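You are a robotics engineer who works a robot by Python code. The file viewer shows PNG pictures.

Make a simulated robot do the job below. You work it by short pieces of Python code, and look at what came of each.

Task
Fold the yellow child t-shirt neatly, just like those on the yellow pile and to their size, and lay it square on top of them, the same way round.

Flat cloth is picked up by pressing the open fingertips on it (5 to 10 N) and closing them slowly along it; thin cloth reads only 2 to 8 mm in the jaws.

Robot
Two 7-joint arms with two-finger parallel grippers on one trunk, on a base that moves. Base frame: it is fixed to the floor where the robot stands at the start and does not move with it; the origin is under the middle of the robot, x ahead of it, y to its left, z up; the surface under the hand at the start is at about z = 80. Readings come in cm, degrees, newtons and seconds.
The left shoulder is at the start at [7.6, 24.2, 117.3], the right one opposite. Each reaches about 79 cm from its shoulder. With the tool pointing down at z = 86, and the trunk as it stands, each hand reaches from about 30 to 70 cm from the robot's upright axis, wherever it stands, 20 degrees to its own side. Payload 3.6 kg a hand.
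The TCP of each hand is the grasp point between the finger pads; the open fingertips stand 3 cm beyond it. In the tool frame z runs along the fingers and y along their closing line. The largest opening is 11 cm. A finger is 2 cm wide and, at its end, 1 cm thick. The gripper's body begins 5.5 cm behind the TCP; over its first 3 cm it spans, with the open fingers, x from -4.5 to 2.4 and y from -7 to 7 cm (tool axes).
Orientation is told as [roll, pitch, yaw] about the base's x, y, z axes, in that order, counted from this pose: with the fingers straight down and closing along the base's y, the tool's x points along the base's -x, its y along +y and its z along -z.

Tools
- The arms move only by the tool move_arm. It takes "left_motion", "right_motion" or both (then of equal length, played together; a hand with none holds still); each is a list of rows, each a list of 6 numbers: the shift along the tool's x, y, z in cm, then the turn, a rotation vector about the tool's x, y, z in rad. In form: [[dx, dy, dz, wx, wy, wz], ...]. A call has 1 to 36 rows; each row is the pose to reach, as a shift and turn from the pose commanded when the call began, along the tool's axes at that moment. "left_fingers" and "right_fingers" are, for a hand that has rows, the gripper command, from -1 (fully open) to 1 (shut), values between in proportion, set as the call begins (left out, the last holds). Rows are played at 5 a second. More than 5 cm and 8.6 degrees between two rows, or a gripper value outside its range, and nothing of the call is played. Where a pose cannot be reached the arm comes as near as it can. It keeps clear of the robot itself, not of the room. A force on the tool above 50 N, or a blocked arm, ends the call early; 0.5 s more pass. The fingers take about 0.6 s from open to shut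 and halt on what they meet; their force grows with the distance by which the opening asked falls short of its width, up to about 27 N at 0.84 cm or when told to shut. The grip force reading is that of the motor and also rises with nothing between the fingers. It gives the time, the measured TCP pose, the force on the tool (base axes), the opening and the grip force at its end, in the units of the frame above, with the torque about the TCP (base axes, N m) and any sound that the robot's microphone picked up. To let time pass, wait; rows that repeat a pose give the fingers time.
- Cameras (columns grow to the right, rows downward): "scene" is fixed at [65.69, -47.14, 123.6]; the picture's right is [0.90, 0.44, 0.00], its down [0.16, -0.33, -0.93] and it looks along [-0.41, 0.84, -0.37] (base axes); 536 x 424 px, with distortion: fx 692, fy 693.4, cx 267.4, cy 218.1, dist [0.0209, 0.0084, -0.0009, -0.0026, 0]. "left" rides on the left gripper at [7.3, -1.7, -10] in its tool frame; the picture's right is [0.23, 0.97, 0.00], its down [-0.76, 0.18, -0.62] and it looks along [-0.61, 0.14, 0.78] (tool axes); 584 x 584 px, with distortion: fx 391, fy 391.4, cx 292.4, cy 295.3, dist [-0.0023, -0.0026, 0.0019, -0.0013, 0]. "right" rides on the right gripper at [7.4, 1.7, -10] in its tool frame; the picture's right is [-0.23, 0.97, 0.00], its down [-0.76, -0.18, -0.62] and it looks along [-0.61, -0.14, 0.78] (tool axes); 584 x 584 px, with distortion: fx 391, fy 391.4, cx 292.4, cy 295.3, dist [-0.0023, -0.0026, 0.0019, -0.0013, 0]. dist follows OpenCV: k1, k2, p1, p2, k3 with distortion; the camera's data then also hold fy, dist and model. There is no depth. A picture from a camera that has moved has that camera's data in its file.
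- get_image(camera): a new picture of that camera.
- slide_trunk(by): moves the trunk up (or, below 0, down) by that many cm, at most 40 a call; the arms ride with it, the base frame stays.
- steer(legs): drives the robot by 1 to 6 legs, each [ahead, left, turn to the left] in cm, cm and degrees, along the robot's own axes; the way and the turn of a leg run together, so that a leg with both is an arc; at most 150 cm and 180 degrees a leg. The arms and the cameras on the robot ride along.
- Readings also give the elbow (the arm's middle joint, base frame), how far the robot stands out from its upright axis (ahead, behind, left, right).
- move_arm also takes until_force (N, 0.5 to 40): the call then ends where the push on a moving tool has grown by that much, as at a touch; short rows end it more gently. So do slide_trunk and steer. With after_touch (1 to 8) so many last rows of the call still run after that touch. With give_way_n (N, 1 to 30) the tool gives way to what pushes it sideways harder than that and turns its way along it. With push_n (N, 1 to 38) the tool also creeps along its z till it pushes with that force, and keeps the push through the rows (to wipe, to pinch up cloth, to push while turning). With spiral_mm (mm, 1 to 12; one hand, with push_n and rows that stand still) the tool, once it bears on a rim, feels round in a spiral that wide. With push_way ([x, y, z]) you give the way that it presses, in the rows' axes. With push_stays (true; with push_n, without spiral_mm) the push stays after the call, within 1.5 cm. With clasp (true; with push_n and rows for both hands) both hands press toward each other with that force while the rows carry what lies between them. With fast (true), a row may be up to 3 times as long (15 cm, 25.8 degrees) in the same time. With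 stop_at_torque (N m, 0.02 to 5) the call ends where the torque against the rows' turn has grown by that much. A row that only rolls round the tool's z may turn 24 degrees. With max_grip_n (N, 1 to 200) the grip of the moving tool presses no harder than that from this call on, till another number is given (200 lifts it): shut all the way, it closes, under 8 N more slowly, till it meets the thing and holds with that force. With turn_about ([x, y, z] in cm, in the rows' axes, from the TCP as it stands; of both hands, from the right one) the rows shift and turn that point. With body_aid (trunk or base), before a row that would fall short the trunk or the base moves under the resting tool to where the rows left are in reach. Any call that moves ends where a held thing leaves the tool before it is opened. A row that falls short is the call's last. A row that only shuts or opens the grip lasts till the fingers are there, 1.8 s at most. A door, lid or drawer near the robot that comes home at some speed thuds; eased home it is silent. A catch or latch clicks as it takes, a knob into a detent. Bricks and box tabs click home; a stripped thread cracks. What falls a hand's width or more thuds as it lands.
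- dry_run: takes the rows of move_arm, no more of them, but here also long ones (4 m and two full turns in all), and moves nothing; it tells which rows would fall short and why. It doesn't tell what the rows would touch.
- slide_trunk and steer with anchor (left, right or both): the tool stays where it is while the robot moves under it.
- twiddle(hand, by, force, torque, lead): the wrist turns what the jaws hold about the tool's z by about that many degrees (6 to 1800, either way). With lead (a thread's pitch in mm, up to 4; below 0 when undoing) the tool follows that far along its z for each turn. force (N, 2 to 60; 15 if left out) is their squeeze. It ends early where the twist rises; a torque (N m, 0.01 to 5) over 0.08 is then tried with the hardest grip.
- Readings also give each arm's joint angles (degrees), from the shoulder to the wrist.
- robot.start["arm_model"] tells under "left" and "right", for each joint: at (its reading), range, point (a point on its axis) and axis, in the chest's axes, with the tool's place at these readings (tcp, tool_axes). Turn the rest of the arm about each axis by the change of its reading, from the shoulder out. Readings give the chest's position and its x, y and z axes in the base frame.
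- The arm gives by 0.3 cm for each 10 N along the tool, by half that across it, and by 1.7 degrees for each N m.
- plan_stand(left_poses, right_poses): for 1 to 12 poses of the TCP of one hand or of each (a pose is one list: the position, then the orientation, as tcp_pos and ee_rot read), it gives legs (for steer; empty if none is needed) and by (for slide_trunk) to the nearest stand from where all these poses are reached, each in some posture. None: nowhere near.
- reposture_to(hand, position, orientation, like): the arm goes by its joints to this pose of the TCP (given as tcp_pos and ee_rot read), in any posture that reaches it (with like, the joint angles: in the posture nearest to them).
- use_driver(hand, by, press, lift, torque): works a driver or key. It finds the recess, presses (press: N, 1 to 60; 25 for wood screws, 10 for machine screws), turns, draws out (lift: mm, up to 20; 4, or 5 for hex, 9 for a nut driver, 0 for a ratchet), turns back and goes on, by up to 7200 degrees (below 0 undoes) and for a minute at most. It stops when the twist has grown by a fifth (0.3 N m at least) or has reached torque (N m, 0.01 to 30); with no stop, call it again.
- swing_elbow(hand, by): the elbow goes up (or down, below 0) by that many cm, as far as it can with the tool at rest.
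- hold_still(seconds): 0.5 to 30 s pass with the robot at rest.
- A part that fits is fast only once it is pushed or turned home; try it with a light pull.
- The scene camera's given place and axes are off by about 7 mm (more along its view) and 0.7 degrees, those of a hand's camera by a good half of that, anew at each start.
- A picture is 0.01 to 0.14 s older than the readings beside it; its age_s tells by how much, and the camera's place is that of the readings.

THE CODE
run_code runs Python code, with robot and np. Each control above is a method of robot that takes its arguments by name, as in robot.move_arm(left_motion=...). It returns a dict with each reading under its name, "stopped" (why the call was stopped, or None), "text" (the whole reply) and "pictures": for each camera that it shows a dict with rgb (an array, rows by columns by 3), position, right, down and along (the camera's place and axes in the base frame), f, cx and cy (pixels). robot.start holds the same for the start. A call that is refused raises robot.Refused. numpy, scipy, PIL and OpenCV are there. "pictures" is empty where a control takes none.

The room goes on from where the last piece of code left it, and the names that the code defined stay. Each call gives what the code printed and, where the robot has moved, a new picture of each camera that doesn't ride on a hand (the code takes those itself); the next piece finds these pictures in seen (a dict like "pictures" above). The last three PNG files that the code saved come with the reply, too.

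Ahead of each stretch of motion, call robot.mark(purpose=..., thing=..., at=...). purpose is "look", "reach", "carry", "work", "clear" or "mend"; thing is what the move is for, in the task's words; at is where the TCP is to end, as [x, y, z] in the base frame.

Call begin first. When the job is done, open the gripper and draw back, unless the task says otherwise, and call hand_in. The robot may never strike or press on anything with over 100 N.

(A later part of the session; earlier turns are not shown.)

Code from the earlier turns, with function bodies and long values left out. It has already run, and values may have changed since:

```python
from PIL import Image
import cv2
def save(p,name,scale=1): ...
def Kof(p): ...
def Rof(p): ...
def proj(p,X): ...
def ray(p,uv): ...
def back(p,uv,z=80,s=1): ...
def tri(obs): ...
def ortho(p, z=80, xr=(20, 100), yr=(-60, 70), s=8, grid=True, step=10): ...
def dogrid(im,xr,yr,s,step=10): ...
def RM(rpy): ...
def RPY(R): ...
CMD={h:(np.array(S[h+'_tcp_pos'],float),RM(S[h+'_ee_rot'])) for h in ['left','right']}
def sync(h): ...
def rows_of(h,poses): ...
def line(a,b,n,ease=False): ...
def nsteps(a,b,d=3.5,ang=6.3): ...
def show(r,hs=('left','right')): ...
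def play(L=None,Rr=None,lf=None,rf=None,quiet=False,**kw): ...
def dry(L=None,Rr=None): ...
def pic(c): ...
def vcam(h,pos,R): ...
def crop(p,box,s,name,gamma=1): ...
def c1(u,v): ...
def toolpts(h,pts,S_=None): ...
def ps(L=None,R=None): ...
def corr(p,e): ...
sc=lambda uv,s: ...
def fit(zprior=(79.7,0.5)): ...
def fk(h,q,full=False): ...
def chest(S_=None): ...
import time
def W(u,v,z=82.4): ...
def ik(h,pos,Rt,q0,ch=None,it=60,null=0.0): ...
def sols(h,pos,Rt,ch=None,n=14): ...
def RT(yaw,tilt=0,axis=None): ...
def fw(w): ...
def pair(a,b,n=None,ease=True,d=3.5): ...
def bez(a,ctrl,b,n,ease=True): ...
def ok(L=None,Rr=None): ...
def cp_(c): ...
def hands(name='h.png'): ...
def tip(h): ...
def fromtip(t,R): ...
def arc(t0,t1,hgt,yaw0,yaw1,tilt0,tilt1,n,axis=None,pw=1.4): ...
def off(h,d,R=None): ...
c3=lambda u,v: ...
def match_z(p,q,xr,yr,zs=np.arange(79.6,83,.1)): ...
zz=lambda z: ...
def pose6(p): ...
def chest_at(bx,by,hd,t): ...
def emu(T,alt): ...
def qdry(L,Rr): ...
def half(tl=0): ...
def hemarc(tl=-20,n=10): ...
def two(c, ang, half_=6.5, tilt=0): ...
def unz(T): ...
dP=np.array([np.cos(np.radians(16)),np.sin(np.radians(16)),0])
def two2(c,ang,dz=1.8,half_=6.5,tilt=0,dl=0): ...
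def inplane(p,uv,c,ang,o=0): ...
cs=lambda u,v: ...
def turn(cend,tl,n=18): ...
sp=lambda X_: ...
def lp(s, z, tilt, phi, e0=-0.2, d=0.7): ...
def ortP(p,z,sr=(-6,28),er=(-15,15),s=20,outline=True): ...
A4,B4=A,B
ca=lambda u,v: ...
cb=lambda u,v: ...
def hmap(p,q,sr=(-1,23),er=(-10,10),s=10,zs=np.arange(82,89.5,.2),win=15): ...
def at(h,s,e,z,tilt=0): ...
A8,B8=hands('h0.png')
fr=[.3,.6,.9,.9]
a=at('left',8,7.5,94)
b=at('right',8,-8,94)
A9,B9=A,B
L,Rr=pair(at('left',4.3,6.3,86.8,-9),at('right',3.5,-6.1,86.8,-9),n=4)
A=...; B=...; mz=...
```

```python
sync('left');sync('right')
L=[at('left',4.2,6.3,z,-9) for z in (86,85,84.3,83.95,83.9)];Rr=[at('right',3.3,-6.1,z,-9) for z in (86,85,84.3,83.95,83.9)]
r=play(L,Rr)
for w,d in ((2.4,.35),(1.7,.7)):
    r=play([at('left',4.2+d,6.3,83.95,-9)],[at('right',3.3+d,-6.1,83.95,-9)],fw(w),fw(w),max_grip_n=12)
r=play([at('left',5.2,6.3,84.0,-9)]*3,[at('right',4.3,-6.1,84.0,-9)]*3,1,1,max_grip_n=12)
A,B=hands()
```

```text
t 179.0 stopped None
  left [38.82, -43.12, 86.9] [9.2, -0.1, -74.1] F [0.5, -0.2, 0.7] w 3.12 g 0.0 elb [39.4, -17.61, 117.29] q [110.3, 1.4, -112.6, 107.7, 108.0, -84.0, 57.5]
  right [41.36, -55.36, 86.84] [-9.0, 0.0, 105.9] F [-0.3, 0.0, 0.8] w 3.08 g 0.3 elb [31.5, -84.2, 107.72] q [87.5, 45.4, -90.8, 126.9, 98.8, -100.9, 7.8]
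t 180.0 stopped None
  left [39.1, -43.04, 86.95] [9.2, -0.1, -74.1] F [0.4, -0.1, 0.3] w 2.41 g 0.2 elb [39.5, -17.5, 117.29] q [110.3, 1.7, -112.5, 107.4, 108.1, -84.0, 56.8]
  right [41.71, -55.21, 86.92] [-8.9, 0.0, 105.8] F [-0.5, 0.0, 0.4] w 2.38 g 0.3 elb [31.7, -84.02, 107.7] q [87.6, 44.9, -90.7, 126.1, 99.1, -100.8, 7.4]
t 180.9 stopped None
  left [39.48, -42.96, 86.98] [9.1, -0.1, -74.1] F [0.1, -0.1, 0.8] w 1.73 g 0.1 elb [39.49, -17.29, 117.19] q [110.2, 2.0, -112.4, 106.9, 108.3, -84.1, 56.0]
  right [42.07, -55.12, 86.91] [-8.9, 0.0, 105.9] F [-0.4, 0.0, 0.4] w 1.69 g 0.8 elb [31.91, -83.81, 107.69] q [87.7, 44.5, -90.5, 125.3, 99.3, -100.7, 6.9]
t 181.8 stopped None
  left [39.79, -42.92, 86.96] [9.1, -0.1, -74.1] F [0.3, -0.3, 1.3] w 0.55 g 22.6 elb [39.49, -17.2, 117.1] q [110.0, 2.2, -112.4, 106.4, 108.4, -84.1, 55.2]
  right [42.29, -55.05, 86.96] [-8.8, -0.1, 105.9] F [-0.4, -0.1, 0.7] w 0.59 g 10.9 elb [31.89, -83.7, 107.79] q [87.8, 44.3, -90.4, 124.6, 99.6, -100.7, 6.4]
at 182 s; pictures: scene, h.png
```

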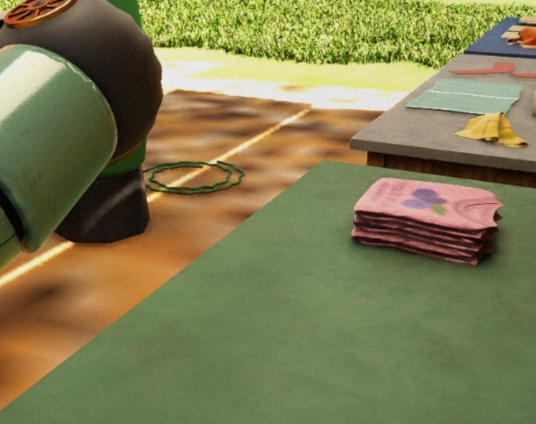

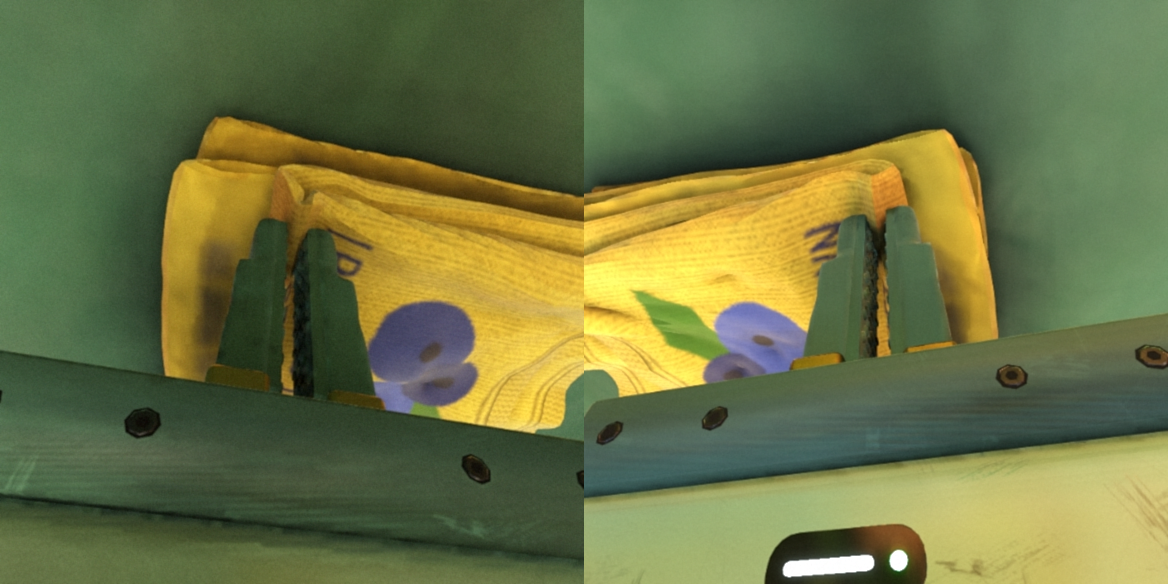

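```python
prof=[(0,84.6),(.06,85.3),(.25,85.6),(.5,85.6),(.72,85.3),(.9,84.7),(1,84.2),(1,84.1)]
L=[at('left',5.2-2.75*f,6.3-.15*f,z,-9-11*f) for f,z in prof];Rr=[at('right',4.3-2.25*f,-6.1-.15*f,z,-9-11*f) for f,z in prof]
# lean the other way so that the held fold tips back toward the pile's edge
L=[at('left',5.2-2.75*f,6.3-.15*f,z,-9-6*f) for f,z in prof];Rr=[at('right',4.3-2.25*f,-6.1-.15*f,z,-9-6*f) for f,z in prof]
if ok(L,Rr):
    r=play(L,Rr,1,1)
    A,B=hands();Image.fromarray(np.hstack([ortP(A,84.5),ortP(B,84.5)])).save('o.png')
```

```text
every row is in reach
t 184.1 stopped None
  left [36.89, -43.88, 87.05] [15.0, 0.1, -74.1] F [0.9, -0.1, 1.0] w 0.6 g 11.9 elb [38.92, -20.51, 118.82] q [113.5, -3.9, -114.7, 111.2, 105.2, -85.3, 67.3]
  right [39.93, -55.89, 86.99] [-14.8, -0.2, 105.9] F [-0.3, -0.1, 0.7] w 0.59 g 9.8 elb [30.0, -85.69, 107.22] q [85.4, 49.1, -90.9, 134.1, 90.2, -99.4, 11.1]
at 185 s; pictures: scene, h.png, o.png
```

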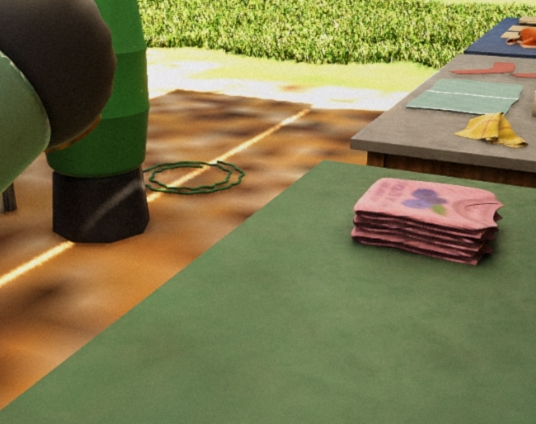

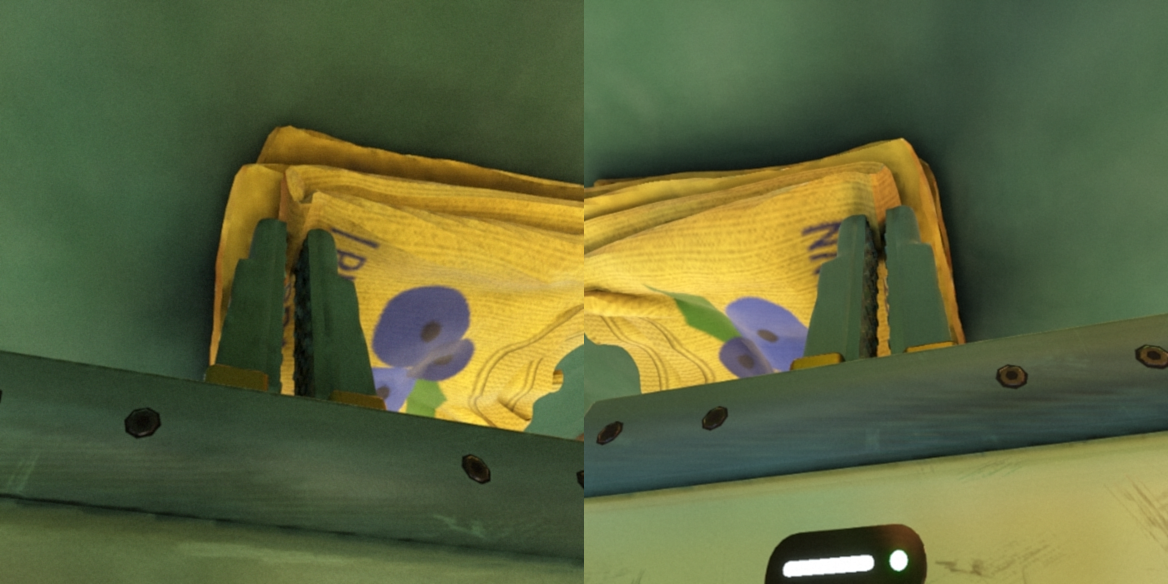

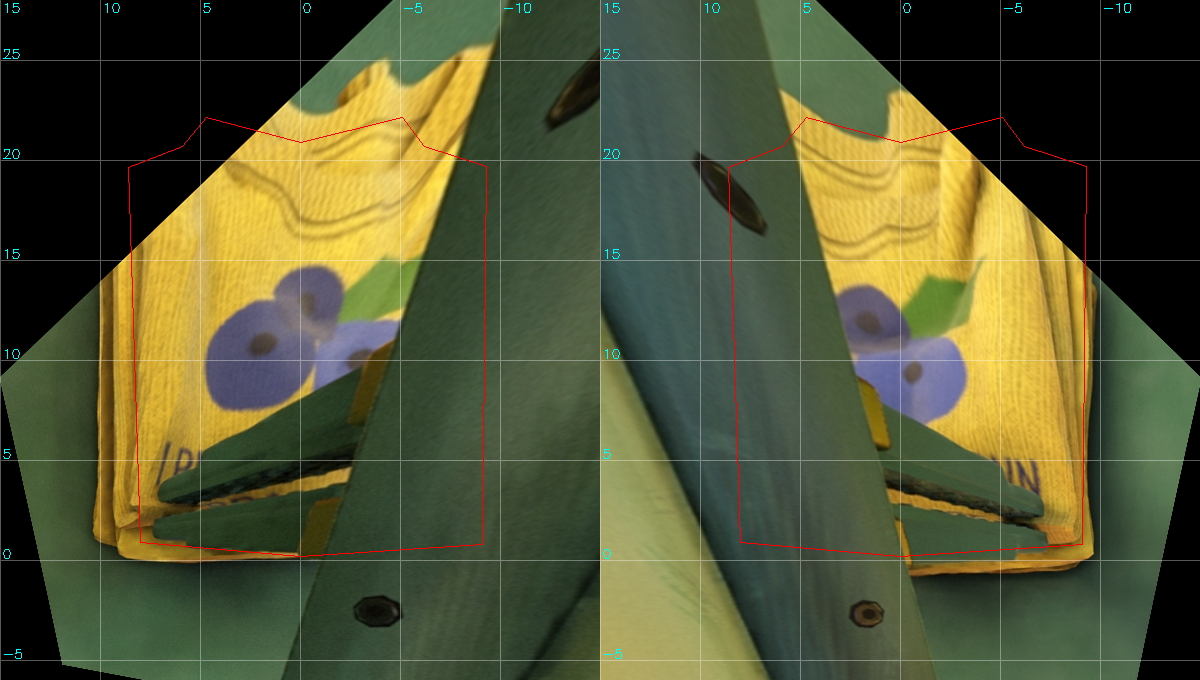

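```python
robot.mark(purpose='clear',thing='folded yellow t-shirt on the pile',at=[float(x) for x in at('left',9,8.5,96)[0]])
prof=[(-.7,84.25,-15),(-1.6,84.4,-15),(-2.1,84.7,-14),(-2.7,85.2,-12),(-3.1,86.2,-9),(-2.5,88.3,-6),(-.5,91,-3),(2.3,93.5,0),(5,95.3,0),(6.6,96,0)]
L=[at('left',2.45+d,6.15+2.3*max(0,(i-4)/5),z,t) for i,(d,z,t) in enumerate(prof)];Rr=[at('right',2.05+d,-6.25-2.6*max(0,(i-4)/5),z,t) for i,(d,z,t) in enumerate(prof)]
if ok(L,Rr):
    r=play(L[:4],Rr[:4],fw(4),fw(4),quiet=True);r=play(L[4:],Rr[4:],-1,-1)
    time.sleep(1)
    A,B=hands();Image.fromarray(np.hstack([ortP(A,84.7),ortP(B,84.7)])).save('o.png')
```

```text
every row is in reach
t 188.0 stopped None
  left [43.37, -39.6, 99.03] [0.0, -0.2, -74.1] F [0.1, -0.1, 0.0] w 11.0 g 0.1 elb [38.19, -11.4, 122.3] q [118.8, 13.2, -101.3, 101.5, 134.5, -95.6, 40.0]
  right [47.73, -56.38, 99.02] [0.1, -0.3, 105.9] F [-0.2, -0.1, 0.0] w 11.0 g 0.1 elb [33.88, -81.79, 115.9] q [106.3, 39.9, -88.1, 107.0, 133.6, -114.8, -0.6]
at 188 s; pictures: scene, h.png, o.png
```

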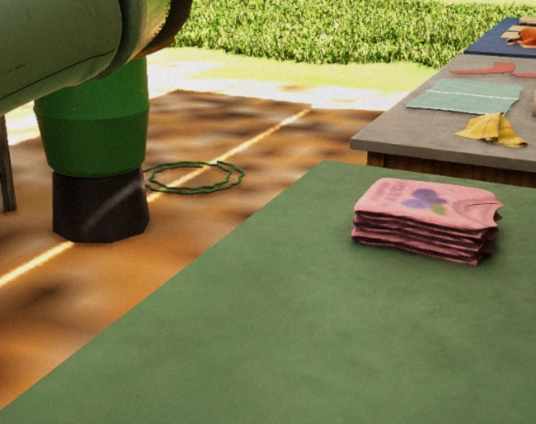

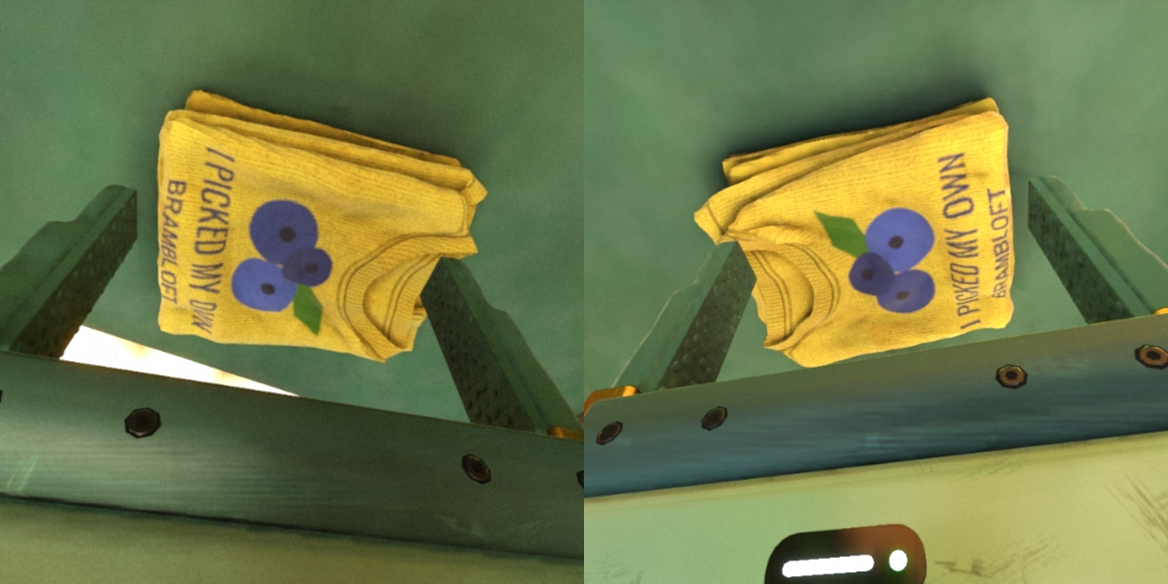

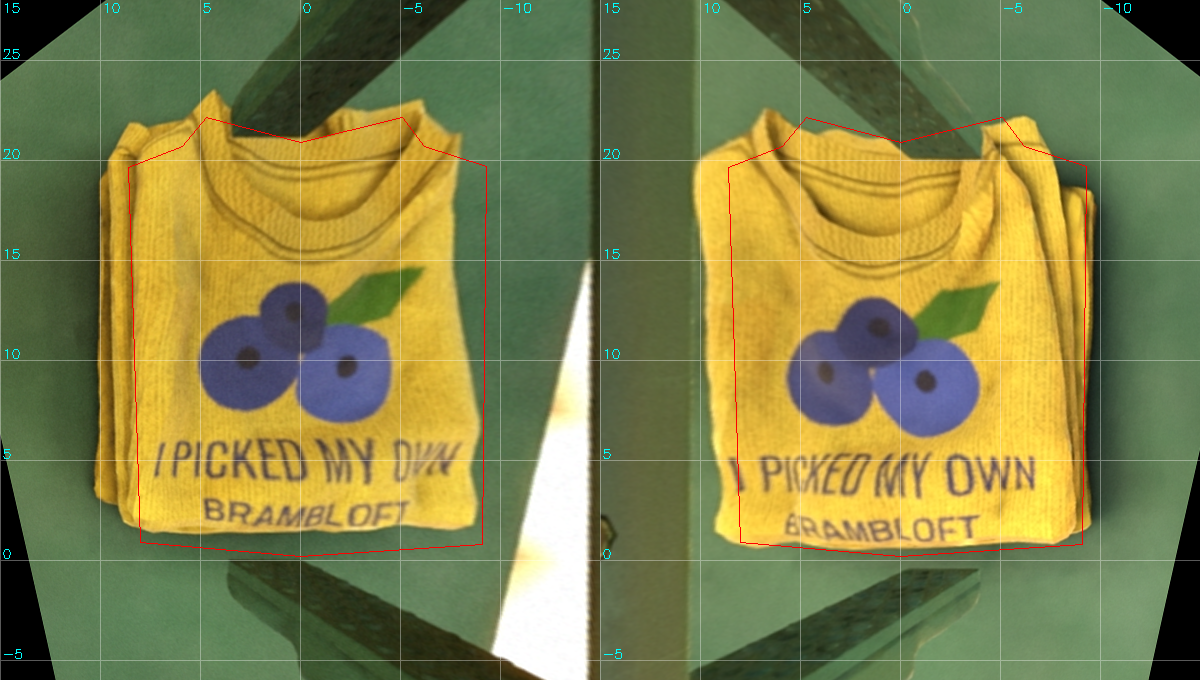

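```python
crop(A,(140,75,505,380),3,'c0.png');crop(B,(95,80,450,385),3,'c1.png')
for n,a,b in [('blue dot',(268,290),(313,243)),('left dot',(288,235),(319,295)),('top dot',(312,268),(286,273)),('leaf tip',(318,336),(229,211)),('collar tip L',(478,252),(181,346)),('B of BRAMB',(186,183),(409,297))]:
    X_,e=tri([(A,a,1),(B,b,1)]);print(n,sp(X_),round(e[0],2))
print('same-camera heights',mz(A9,A,(17,19),(8.5,10.5)))
print('left edge',[sp(back(A,uv,z))[:2].tolist() for uv,z in [((172,111),84.2),((300,141),84),((400,168),83.7),((468,172),83.5),((488,190),83.6)]])
print('right edge',[sp(back(B,uv,z))[:2].tolist() for uv,z in [((418,112),84.2),((300,137),84),((200,168),83.7),((130,195),83.5),((110,213),83.6)]])
print('fold',[sp(back(A,uv,84.5))[:2].tolist() for uv in [(160,135),(158,230)]],[sp(back(B,uv,84.5))[:2].tolist() for uv in [(426,130),(431,220)]])
print('pile lower corners',sp(back(A,(193,91),81)),sp(back(A,(460,160),81)),sp(back(B,(410,98),82.5)),sp(back(B,(139,161),81)))
print('pile lower corners before',sp(back(A4,(124,49),81)),sp(back(A4,(434,134),81)),sp(back(B4,(181,121),81)))
```

```text
blue dot [ 9.2 -1.7 85.6] 0.43
left dot [ 9.7  3.  85.6] 0.43
top dot [11.8  0.7 85.2] 0.54
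leaf tip [14.1 -5.4 85.6] 0.36
collar tip L [21.9  5.3 86.4] 0.45
B of BRAMB [ 2.8  5.  85.3] 0.43
same-camera heights (np.float64(82.6), np.float64(0.69))
left edge [[2.0, 8.7], [9.6, 8.7], [16.2, 8.4], [20.7, 9.1], [22.5, 8.3]]
right edge [[1.0, -8.4], [8.2, -8.5], [15.1, -8.0], [20.6, -7.2], [22.6, -6.3]]
fold [[1.4, 7.3], [1.4, 0.8]] [[0.6, -7.4], [0.4, -1.0]]
pile lower corners [ 2.5  9.3 81. ] [21.   9.1 81. ] [ 1.  -8.8 82.5] [20.  -8.6 81. ]
pile lower corners before [ 2.5  9.3 81. ] [21.   9.1 81. ] [19.8 -8.6 81. ]
at 188 s; pictures: c0.png, c1.png
```

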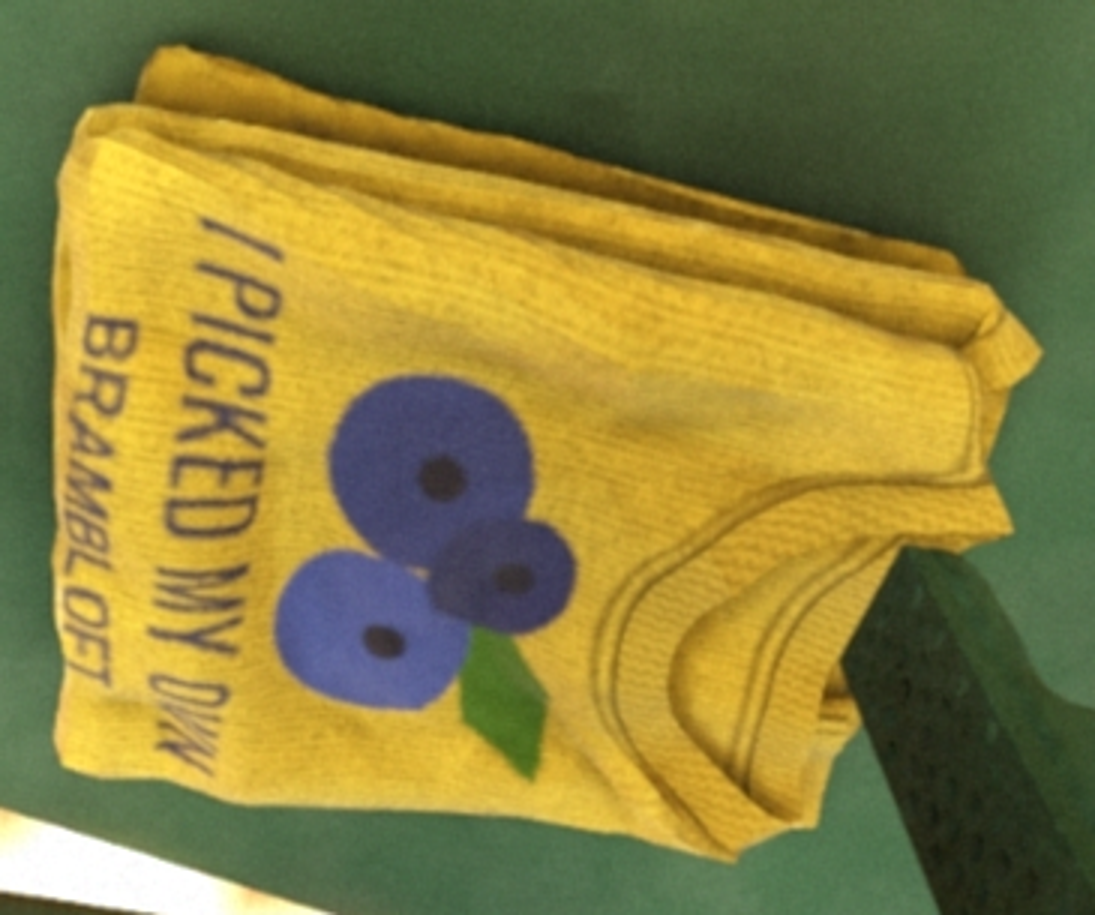

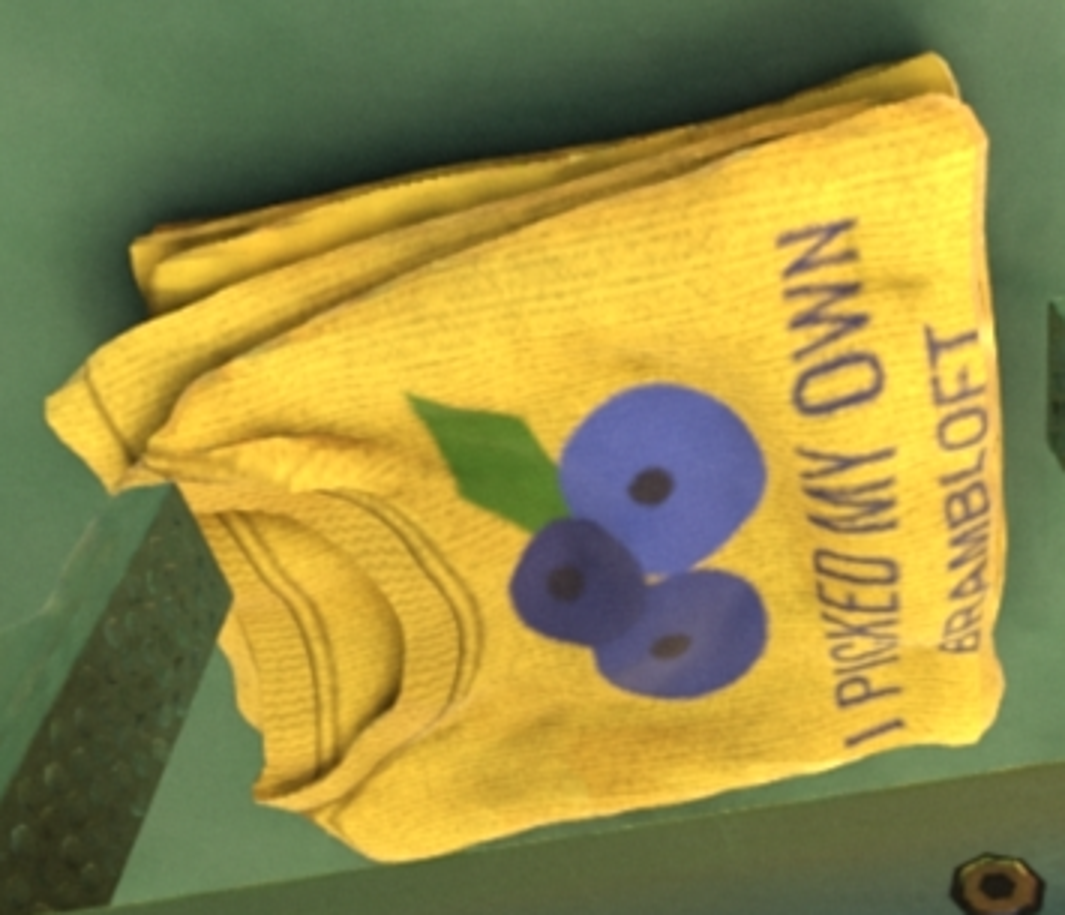

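```python
sync('left');sync('right')
robot.mark(purpose='clear',thing='folded yellow t-shirt on the pile',at=[41,-33,107])
L,Rr=pair((np.array([41,-33,107.]),RT(-74)),(np.array([44,-62,106.]),RT(100)),n=6)
if ok(L,Rr):
    r=play(L,Rr,-1,-1)
    time.sleep(1.5)
    A,B=hands();Image.fromarray(np.hstack([ortP(A,84.7),ortP(B,84.7)])).save('o.png')
```

```text
every row is in reach
t 189.7 stopped None
  left [40.98, -33.02, 107.03] [0.0, 0.1, -74.0] F [0.5, 0.0, 0.0] w 11.0 g 0.1 elb [34.32, -4.89, 127.41] q [130.2, 25.5, -98.9, 110.6, 147.9, -102.6, 40.0]
  right [43.95, -61.96, 105.94] [-0.2, 0.1, 100.2] F [0.0, -0.1, 0.0] w 11.0 g 0.2 elb [29.1, -86.4, 120.2] q [119.0, 50.9, -89.8, 114.6, 147.4, -121.2, 6.0]
at 190 s; pictures: scene, h.png, o.png
```

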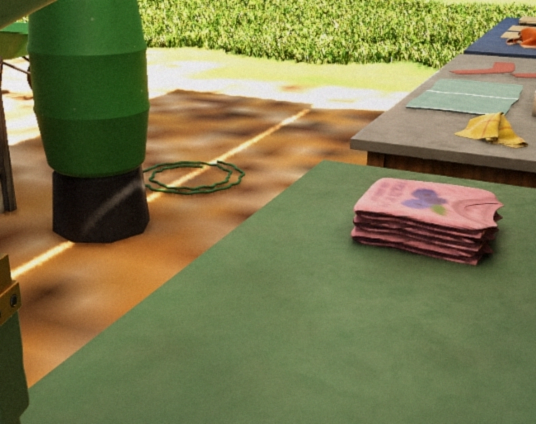

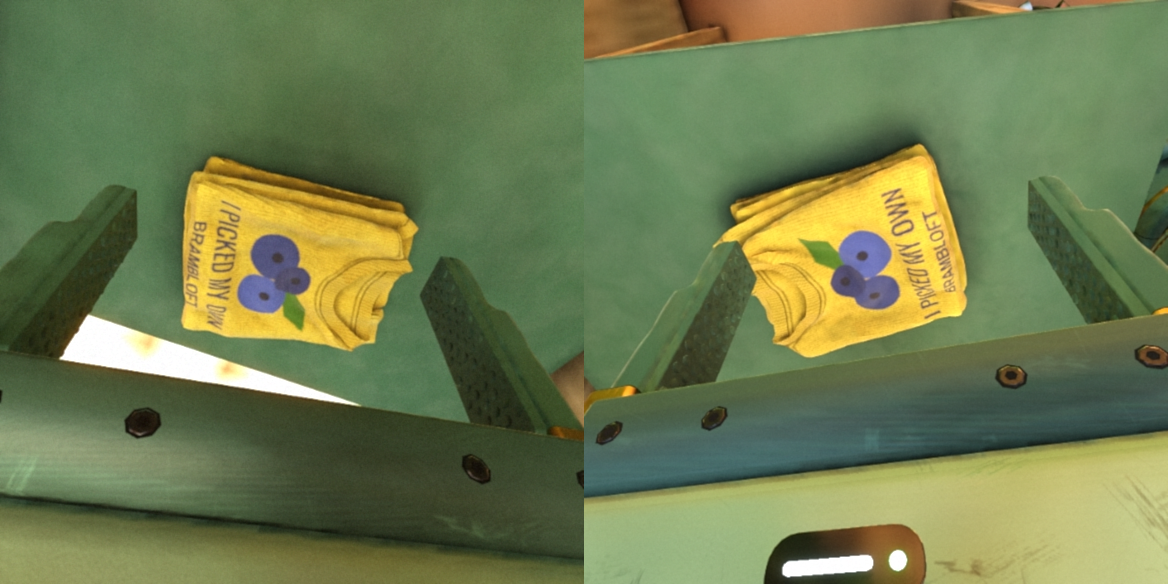

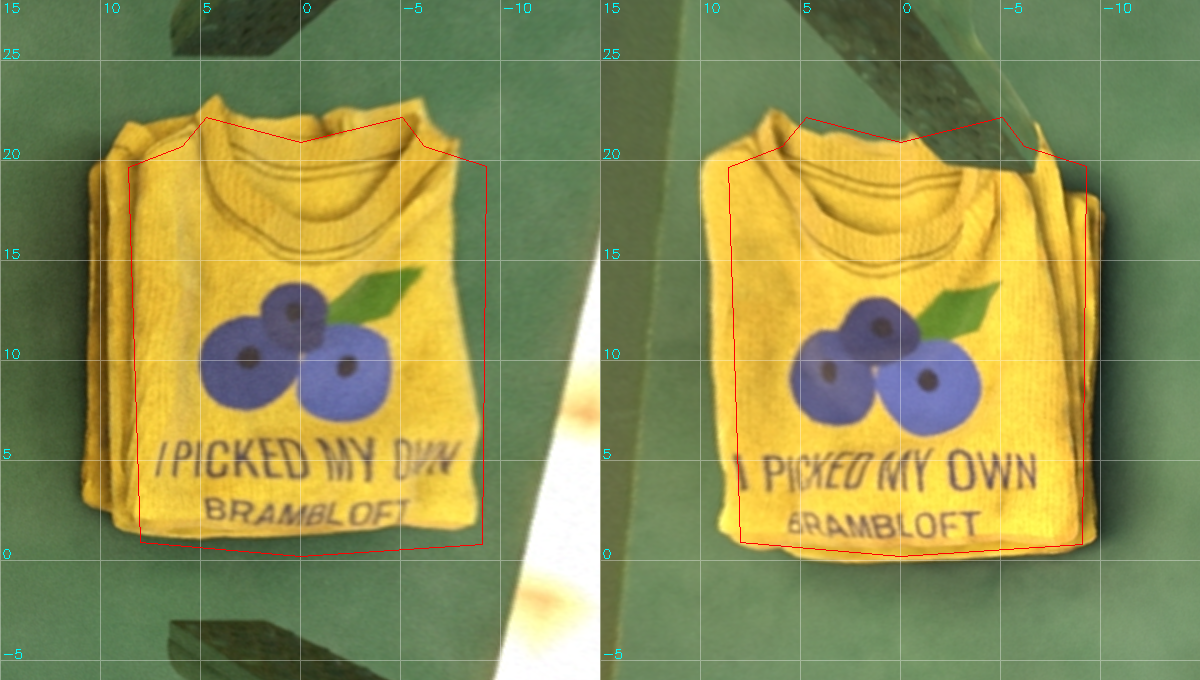

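Request:
hand_in()

```text
Handed in.
```

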